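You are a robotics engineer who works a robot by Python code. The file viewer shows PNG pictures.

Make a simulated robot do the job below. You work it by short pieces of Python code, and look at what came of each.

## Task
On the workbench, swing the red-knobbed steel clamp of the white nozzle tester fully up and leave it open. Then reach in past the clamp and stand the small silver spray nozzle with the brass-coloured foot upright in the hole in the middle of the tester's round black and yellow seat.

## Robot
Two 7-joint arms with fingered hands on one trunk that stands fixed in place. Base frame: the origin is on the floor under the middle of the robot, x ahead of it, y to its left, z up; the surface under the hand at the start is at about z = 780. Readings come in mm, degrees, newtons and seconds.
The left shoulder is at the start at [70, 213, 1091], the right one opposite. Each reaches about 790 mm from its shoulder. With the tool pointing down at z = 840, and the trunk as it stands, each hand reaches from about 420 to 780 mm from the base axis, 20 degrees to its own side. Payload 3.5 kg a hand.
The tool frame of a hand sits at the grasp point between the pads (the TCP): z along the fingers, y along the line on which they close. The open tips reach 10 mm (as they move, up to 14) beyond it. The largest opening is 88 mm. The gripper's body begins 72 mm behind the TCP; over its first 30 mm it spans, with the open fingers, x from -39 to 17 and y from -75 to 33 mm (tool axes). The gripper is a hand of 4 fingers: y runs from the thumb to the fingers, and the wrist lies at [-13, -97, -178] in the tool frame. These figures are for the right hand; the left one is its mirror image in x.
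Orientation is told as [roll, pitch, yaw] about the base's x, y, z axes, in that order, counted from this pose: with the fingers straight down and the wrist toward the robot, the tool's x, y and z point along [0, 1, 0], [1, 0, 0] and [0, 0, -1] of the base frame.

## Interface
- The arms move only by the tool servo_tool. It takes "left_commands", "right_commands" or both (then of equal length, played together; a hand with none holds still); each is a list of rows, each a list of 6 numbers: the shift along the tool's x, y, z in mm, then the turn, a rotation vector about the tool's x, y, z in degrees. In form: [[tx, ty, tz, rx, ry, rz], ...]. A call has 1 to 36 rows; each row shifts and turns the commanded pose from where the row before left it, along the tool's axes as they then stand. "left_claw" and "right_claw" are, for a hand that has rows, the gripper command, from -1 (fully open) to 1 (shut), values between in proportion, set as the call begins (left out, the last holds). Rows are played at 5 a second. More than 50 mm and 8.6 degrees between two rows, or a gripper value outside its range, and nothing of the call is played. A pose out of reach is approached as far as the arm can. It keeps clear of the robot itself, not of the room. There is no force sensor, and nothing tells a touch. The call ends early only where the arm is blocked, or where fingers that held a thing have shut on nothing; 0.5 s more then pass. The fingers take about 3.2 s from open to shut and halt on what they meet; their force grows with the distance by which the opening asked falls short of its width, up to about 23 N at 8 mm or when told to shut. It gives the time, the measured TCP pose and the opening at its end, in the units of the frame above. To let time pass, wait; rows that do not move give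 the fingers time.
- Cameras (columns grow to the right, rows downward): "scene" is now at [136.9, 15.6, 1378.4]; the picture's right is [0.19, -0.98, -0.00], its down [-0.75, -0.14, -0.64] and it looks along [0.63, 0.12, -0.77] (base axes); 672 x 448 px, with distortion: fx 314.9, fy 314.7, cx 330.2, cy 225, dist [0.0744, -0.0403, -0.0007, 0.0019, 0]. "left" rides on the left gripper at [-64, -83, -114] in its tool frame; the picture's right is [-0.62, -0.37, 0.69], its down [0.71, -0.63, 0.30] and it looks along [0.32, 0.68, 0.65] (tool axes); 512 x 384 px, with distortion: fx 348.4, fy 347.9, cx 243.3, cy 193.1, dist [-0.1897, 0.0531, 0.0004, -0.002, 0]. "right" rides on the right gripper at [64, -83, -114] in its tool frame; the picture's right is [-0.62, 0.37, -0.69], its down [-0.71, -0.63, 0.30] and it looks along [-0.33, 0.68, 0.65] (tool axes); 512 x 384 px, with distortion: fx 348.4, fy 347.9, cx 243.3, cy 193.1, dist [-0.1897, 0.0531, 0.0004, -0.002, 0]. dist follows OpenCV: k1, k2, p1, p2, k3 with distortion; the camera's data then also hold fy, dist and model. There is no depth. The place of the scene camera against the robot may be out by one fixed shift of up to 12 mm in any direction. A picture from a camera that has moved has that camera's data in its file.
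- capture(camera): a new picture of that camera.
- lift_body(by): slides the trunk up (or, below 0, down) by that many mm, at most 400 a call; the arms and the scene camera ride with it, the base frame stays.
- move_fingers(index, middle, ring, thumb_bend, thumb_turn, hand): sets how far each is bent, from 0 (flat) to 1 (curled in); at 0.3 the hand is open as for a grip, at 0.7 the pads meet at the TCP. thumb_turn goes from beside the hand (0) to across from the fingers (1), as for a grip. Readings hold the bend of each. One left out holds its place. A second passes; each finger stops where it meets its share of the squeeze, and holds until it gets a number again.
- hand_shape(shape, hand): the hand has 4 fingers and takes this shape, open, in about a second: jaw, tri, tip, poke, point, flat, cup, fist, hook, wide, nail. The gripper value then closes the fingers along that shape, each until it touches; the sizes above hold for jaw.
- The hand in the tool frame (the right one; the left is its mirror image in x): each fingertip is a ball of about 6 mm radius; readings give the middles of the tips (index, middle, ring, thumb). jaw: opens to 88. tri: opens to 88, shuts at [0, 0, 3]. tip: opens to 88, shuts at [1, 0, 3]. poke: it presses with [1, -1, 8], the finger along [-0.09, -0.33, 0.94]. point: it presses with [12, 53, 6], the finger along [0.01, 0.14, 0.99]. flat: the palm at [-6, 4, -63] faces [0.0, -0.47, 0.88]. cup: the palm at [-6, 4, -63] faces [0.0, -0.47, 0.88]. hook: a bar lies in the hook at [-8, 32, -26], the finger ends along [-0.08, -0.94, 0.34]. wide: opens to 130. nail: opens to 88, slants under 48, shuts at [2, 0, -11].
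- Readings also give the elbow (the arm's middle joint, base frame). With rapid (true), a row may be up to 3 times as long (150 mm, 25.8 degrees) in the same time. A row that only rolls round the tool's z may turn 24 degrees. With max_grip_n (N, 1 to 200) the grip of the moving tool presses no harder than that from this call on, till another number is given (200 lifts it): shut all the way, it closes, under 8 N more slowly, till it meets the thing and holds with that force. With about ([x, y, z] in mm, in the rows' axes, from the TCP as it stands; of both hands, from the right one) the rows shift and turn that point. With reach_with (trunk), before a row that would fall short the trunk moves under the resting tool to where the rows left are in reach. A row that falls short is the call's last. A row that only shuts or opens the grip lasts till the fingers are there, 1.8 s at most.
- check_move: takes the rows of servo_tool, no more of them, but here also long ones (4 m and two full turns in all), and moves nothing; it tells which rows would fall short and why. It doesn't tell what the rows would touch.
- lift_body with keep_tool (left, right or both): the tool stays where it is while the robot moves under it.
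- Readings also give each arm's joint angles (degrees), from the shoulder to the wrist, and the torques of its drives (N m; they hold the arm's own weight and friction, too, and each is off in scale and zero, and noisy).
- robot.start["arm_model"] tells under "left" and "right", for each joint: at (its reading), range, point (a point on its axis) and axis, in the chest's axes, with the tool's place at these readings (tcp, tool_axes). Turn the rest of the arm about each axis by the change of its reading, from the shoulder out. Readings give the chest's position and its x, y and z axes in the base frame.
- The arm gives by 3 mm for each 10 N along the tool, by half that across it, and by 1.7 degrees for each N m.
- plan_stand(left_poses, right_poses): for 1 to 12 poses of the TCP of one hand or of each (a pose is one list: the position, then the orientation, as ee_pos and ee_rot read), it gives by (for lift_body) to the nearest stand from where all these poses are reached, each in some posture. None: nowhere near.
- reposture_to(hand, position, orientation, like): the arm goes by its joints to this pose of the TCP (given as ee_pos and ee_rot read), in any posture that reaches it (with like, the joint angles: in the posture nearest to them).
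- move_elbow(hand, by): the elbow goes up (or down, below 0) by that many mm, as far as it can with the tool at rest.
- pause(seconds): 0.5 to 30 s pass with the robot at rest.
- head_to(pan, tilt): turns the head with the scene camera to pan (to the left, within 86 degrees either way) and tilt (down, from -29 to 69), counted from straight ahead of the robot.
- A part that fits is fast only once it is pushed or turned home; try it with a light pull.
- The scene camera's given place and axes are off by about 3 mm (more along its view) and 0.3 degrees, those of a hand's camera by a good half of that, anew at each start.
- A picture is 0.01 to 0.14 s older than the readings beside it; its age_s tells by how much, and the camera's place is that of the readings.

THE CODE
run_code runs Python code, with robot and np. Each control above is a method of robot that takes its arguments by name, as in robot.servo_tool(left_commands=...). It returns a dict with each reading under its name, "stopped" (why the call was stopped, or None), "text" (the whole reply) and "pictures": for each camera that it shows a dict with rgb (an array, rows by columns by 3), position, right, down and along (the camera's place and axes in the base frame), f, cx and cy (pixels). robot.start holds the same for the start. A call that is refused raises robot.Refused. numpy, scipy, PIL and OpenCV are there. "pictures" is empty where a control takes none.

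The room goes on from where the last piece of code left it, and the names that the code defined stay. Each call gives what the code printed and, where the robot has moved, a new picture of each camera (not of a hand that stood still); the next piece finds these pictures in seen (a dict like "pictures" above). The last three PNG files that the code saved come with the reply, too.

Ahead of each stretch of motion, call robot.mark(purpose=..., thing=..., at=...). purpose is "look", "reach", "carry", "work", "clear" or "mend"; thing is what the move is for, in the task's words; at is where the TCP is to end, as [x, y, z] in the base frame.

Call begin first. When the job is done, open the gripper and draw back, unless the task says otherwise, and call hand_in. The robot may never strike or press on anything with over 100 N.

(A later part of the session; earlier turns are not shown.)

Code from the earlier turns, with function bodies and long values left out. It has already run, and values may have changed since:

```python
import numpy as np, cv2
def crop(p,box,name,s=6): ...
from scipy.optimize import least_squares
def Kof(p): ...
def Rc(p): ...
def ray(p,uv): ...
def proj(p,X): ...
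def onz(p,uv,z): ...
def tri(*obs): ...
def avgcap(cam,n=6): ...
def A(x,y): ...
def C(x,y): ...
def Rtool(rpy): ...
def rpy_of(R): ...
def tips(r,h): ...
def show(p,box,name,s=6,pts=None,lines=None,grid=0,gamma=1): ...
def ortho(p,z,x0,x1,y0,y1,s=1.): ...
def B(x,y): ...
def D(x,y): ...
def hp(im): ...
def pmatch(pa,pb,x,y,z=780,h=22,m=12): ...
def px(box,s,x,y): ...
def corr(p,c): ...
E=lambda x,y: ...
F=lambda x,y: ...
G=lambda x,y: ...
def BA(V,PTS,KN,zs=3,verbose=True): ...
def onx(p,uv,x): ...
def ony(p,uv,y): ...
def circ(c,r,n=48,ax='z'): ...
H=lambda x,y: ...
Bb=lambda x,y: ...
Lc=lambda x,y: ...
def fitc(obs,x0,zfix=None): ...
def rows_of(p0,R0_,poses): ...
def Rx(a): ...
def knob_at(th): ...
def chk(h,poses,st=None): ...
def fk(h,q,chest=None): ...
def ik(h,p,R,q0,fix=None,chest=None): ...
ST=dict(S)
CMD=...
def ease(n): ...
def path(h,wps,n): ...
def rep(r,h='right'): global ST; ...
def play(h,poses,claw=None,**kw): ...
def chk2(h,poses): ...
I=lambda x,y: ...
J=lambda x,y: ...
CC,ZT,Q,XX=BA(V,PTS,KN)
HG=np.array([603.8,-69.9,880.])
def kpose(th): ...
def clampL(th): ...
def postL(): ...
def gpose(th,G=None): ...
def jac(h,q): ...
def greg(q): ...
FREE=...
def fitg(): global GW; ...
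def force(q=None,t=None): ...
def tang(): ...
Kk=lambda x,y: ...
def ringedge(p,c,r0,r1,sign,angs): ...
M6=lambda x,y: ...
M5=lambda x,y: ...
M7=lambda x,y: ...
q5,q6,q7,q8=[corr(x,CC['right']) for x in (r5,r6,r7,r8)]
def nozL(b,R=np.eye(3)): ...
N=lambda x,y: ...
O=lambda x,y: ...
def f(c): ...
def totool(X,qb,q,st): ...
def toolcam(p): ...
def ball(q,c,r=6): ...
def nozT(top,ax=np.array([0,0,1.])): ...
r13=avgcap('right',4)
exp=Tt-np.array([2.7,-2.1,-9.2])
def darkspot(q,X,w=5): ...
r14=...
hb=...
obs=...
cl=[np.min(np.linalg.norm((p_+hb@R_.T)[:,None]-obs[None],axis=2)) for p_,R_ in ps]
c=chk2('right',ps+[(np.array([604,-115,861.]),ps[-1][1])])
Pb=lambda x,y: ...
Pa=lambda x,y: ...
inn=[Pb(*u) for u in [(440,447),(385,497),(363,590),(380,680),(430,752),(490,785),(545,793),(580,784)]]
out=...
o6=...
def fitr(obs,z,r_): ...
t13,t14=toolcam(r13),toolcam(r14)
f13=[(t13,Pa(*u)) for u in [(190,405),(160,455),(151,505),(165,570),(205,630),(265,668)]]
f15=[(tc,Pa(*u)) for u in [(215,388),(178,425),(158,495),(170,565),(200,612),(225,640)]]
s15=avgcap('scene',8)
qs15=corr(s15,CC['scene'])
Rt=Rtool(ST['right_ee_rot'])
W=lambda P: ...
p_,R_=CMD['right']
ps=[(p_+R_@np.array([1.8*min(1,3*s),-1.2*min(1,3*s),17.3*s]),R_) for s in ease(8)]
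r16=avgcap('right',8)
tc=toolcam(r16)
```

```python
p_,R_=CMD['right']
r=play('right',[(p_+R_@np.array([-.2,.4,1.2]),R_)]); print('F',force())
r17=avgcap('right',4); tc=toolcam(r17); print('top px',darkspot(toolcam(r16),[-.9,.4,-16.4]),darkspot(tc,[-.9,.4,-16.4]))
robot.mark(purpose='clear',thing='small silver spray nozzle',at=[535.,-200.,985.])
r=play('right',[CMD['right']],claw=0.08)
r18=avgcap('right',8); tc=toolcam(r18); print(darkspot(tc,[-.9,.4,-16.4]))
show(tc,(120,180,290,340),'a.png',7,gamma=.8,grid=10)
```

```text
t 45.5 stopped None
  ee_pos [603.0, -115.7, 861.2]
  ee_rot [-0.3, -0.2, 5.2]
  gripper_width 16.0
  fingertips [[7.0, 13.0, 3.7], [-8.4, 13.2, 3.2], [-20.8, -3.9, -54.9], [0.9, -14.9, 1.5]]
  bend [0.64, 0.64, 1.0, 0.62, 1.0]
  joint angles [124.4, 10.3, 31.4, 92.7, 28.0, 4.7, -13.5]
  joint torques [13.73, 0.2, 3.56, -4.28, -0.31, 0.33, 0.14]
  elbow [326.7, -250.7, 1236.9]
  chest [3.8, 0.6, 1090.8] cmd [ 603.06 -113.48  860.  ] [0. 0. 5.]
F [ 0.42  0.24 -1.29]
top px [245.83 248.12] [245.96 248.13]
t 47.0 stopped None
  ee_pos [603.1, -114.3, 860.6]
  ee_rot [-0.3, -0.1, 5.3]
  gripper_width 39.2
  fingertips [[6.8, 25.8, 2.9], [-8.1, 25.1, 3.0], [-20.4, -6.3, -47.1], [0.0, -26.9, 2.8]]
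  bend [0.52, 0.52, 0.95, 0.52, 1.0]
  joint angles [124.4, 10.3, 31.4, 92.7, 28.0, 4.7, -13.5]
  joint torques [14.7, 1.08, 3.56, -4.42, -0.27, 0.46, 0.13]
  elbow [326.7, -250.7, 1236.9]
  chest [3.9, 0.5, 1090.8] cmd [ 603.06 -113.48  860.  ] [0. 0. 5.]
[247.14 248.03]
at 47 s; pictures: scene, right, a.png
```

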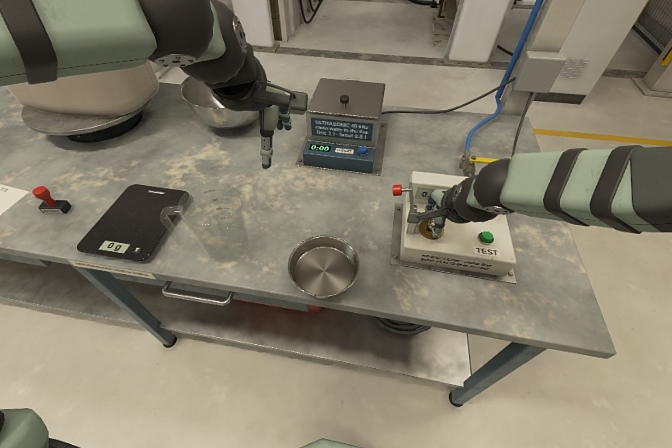

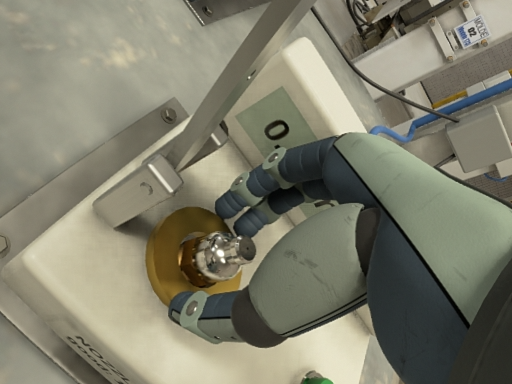

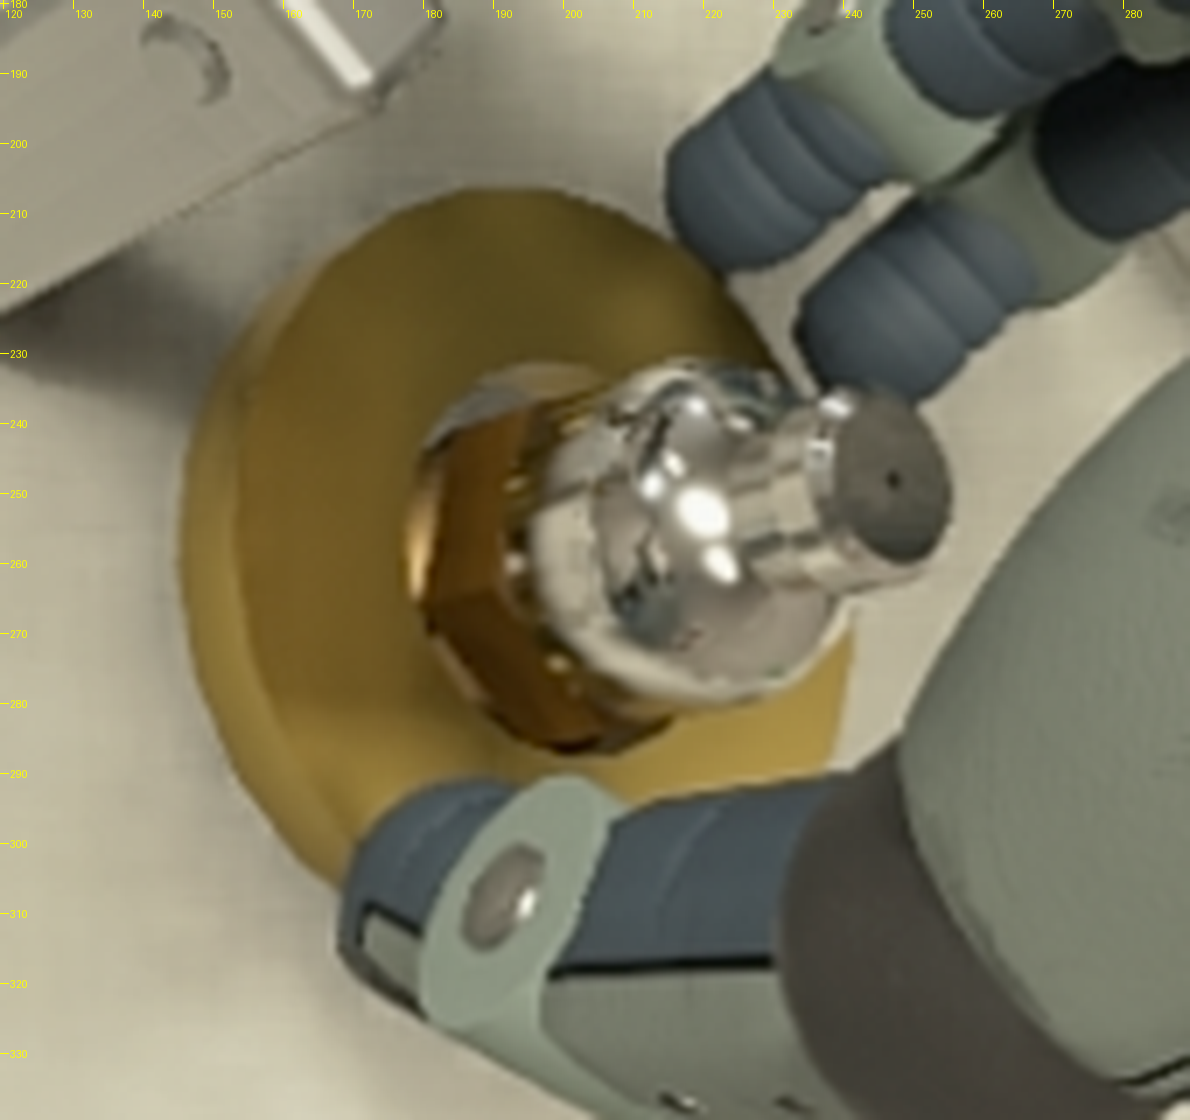

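```python
ps=path('right',[((603,-114,882),[0,0,5]),((601,-118,908),[0,0,5]),((578,-155,968),[0,0,3]),((535,-205,1005),[0,0,0])],14)
for p_,R_ in ps[:7]: print(p_)
c=chk2('right',ps); print(c)
if c.startswith('every'):
    robot.mark(purpose='clear',thing='small silver spray nozzle',at=[535.,-205.,1005.])
    r=play('right',ps,claw=-1.0)
    r19=avgcap('right',8); q19=corr(r19,CC['right']); q20=corr(avgcap('scene',8),CC['scene'])
    b=np.array([604,-115,840.]); L=[circ(b+[0,0,6.4],13.4),circ(b+[0,0,38],5)]+clampL(105)[:3]
    show(q20,(375,165,515,275),'a.png',8,lines=L)
    show(q19,(0,0,200,240),'b.png',4,lines=L)
    print('nozzle top',tri((corr(r18,CC['right']),(247.14,248.03)),(q19,darkspot(q19,b+[0,0,38],3))))
```

```text
[ 603.08 -113.49  862.48]
[ 603.13 -113.55  869.81]
[ 603.01 -113.98  881.61]
[ 602.2  -115.69  897.22]
[ 599.81 -120.25  915.28]
[ 595.09 -128.74  933.99]
[ 587.92 -140.55  951.72]
every row is in reach
t 50.1 stopped None
  ee_pos [536.4, -207.4, 1007.0]
  ee_rot [0.2, -0.2, 0.2]
  gripper_width 88.0
  fingertips [[7.6, 49.4, 2.3], [-6.8, 50.2, 4.5], [-20.4, -6.3, -47.1], [-0.5, -50.5, 1.1]]
  bend [0.3, 0.3, 0.95, 0.3, 0.97]
  joint angles [153.4, 26.7, 28.6, 110.5, 37.2, -7.3, -15.8]
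  joint torques [10.48, -2.22, 4.24, -4.93, -0.4, 0.31, 0.1]
  elbow [212.2, -332.4, 1317.3]
  chest [1.9, -1.6, 1090.7] cmd [ 535. -205. 1005.] [0. 0. 0.]
nozzle top (array([ 601.85, -114.05,  879.66]), [0.2, 0.2])
at 50 s; pictures: scene, right, a.png, b.png
```

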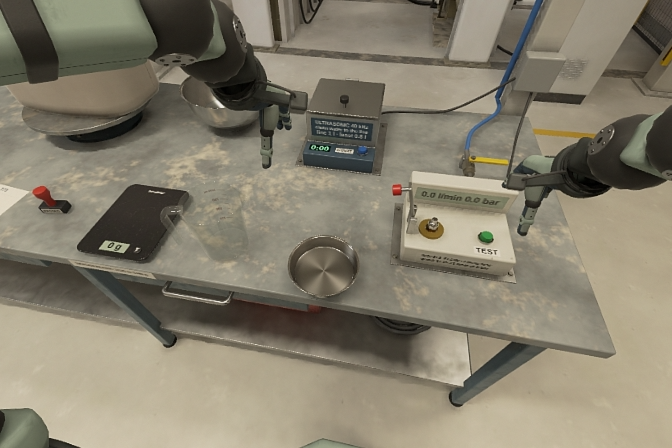

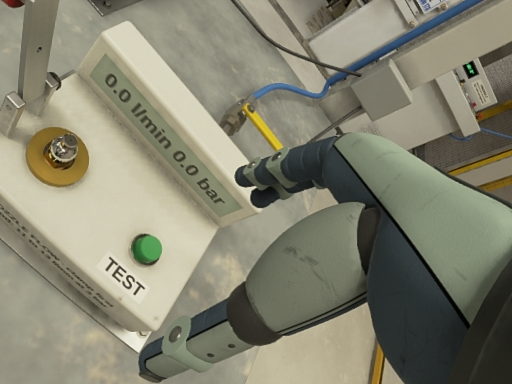

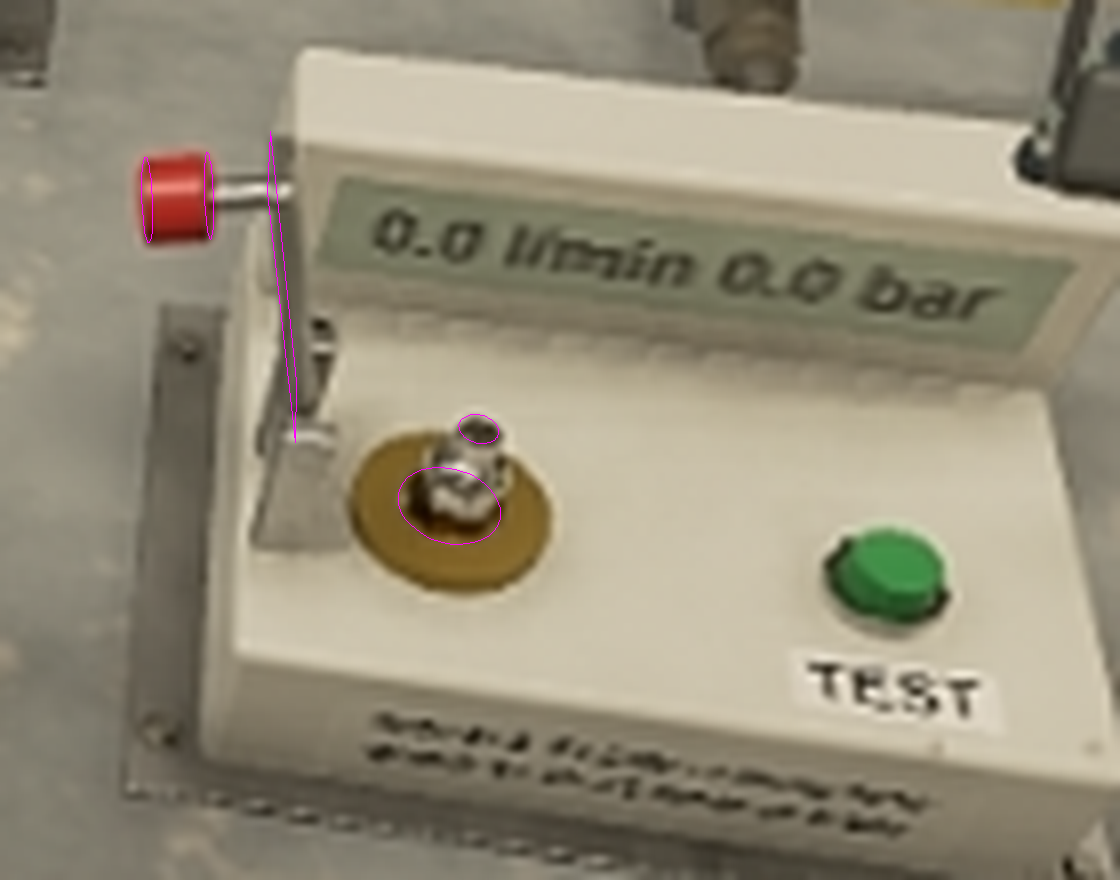

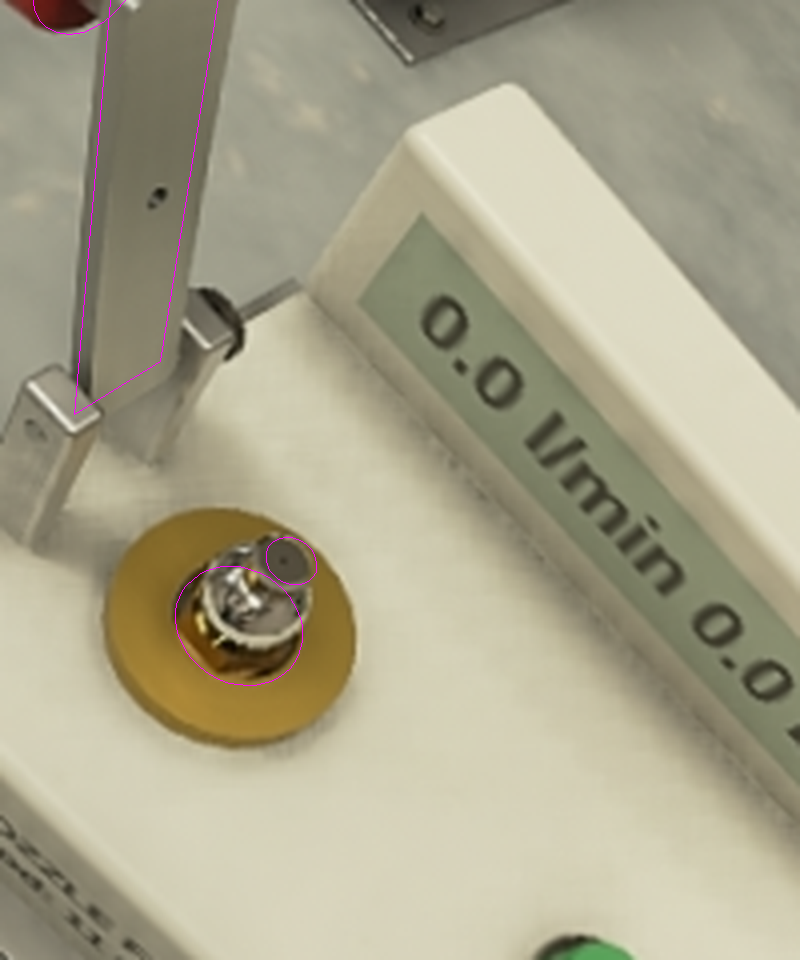

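Request:
hand_in()

```text
Handed in.
```

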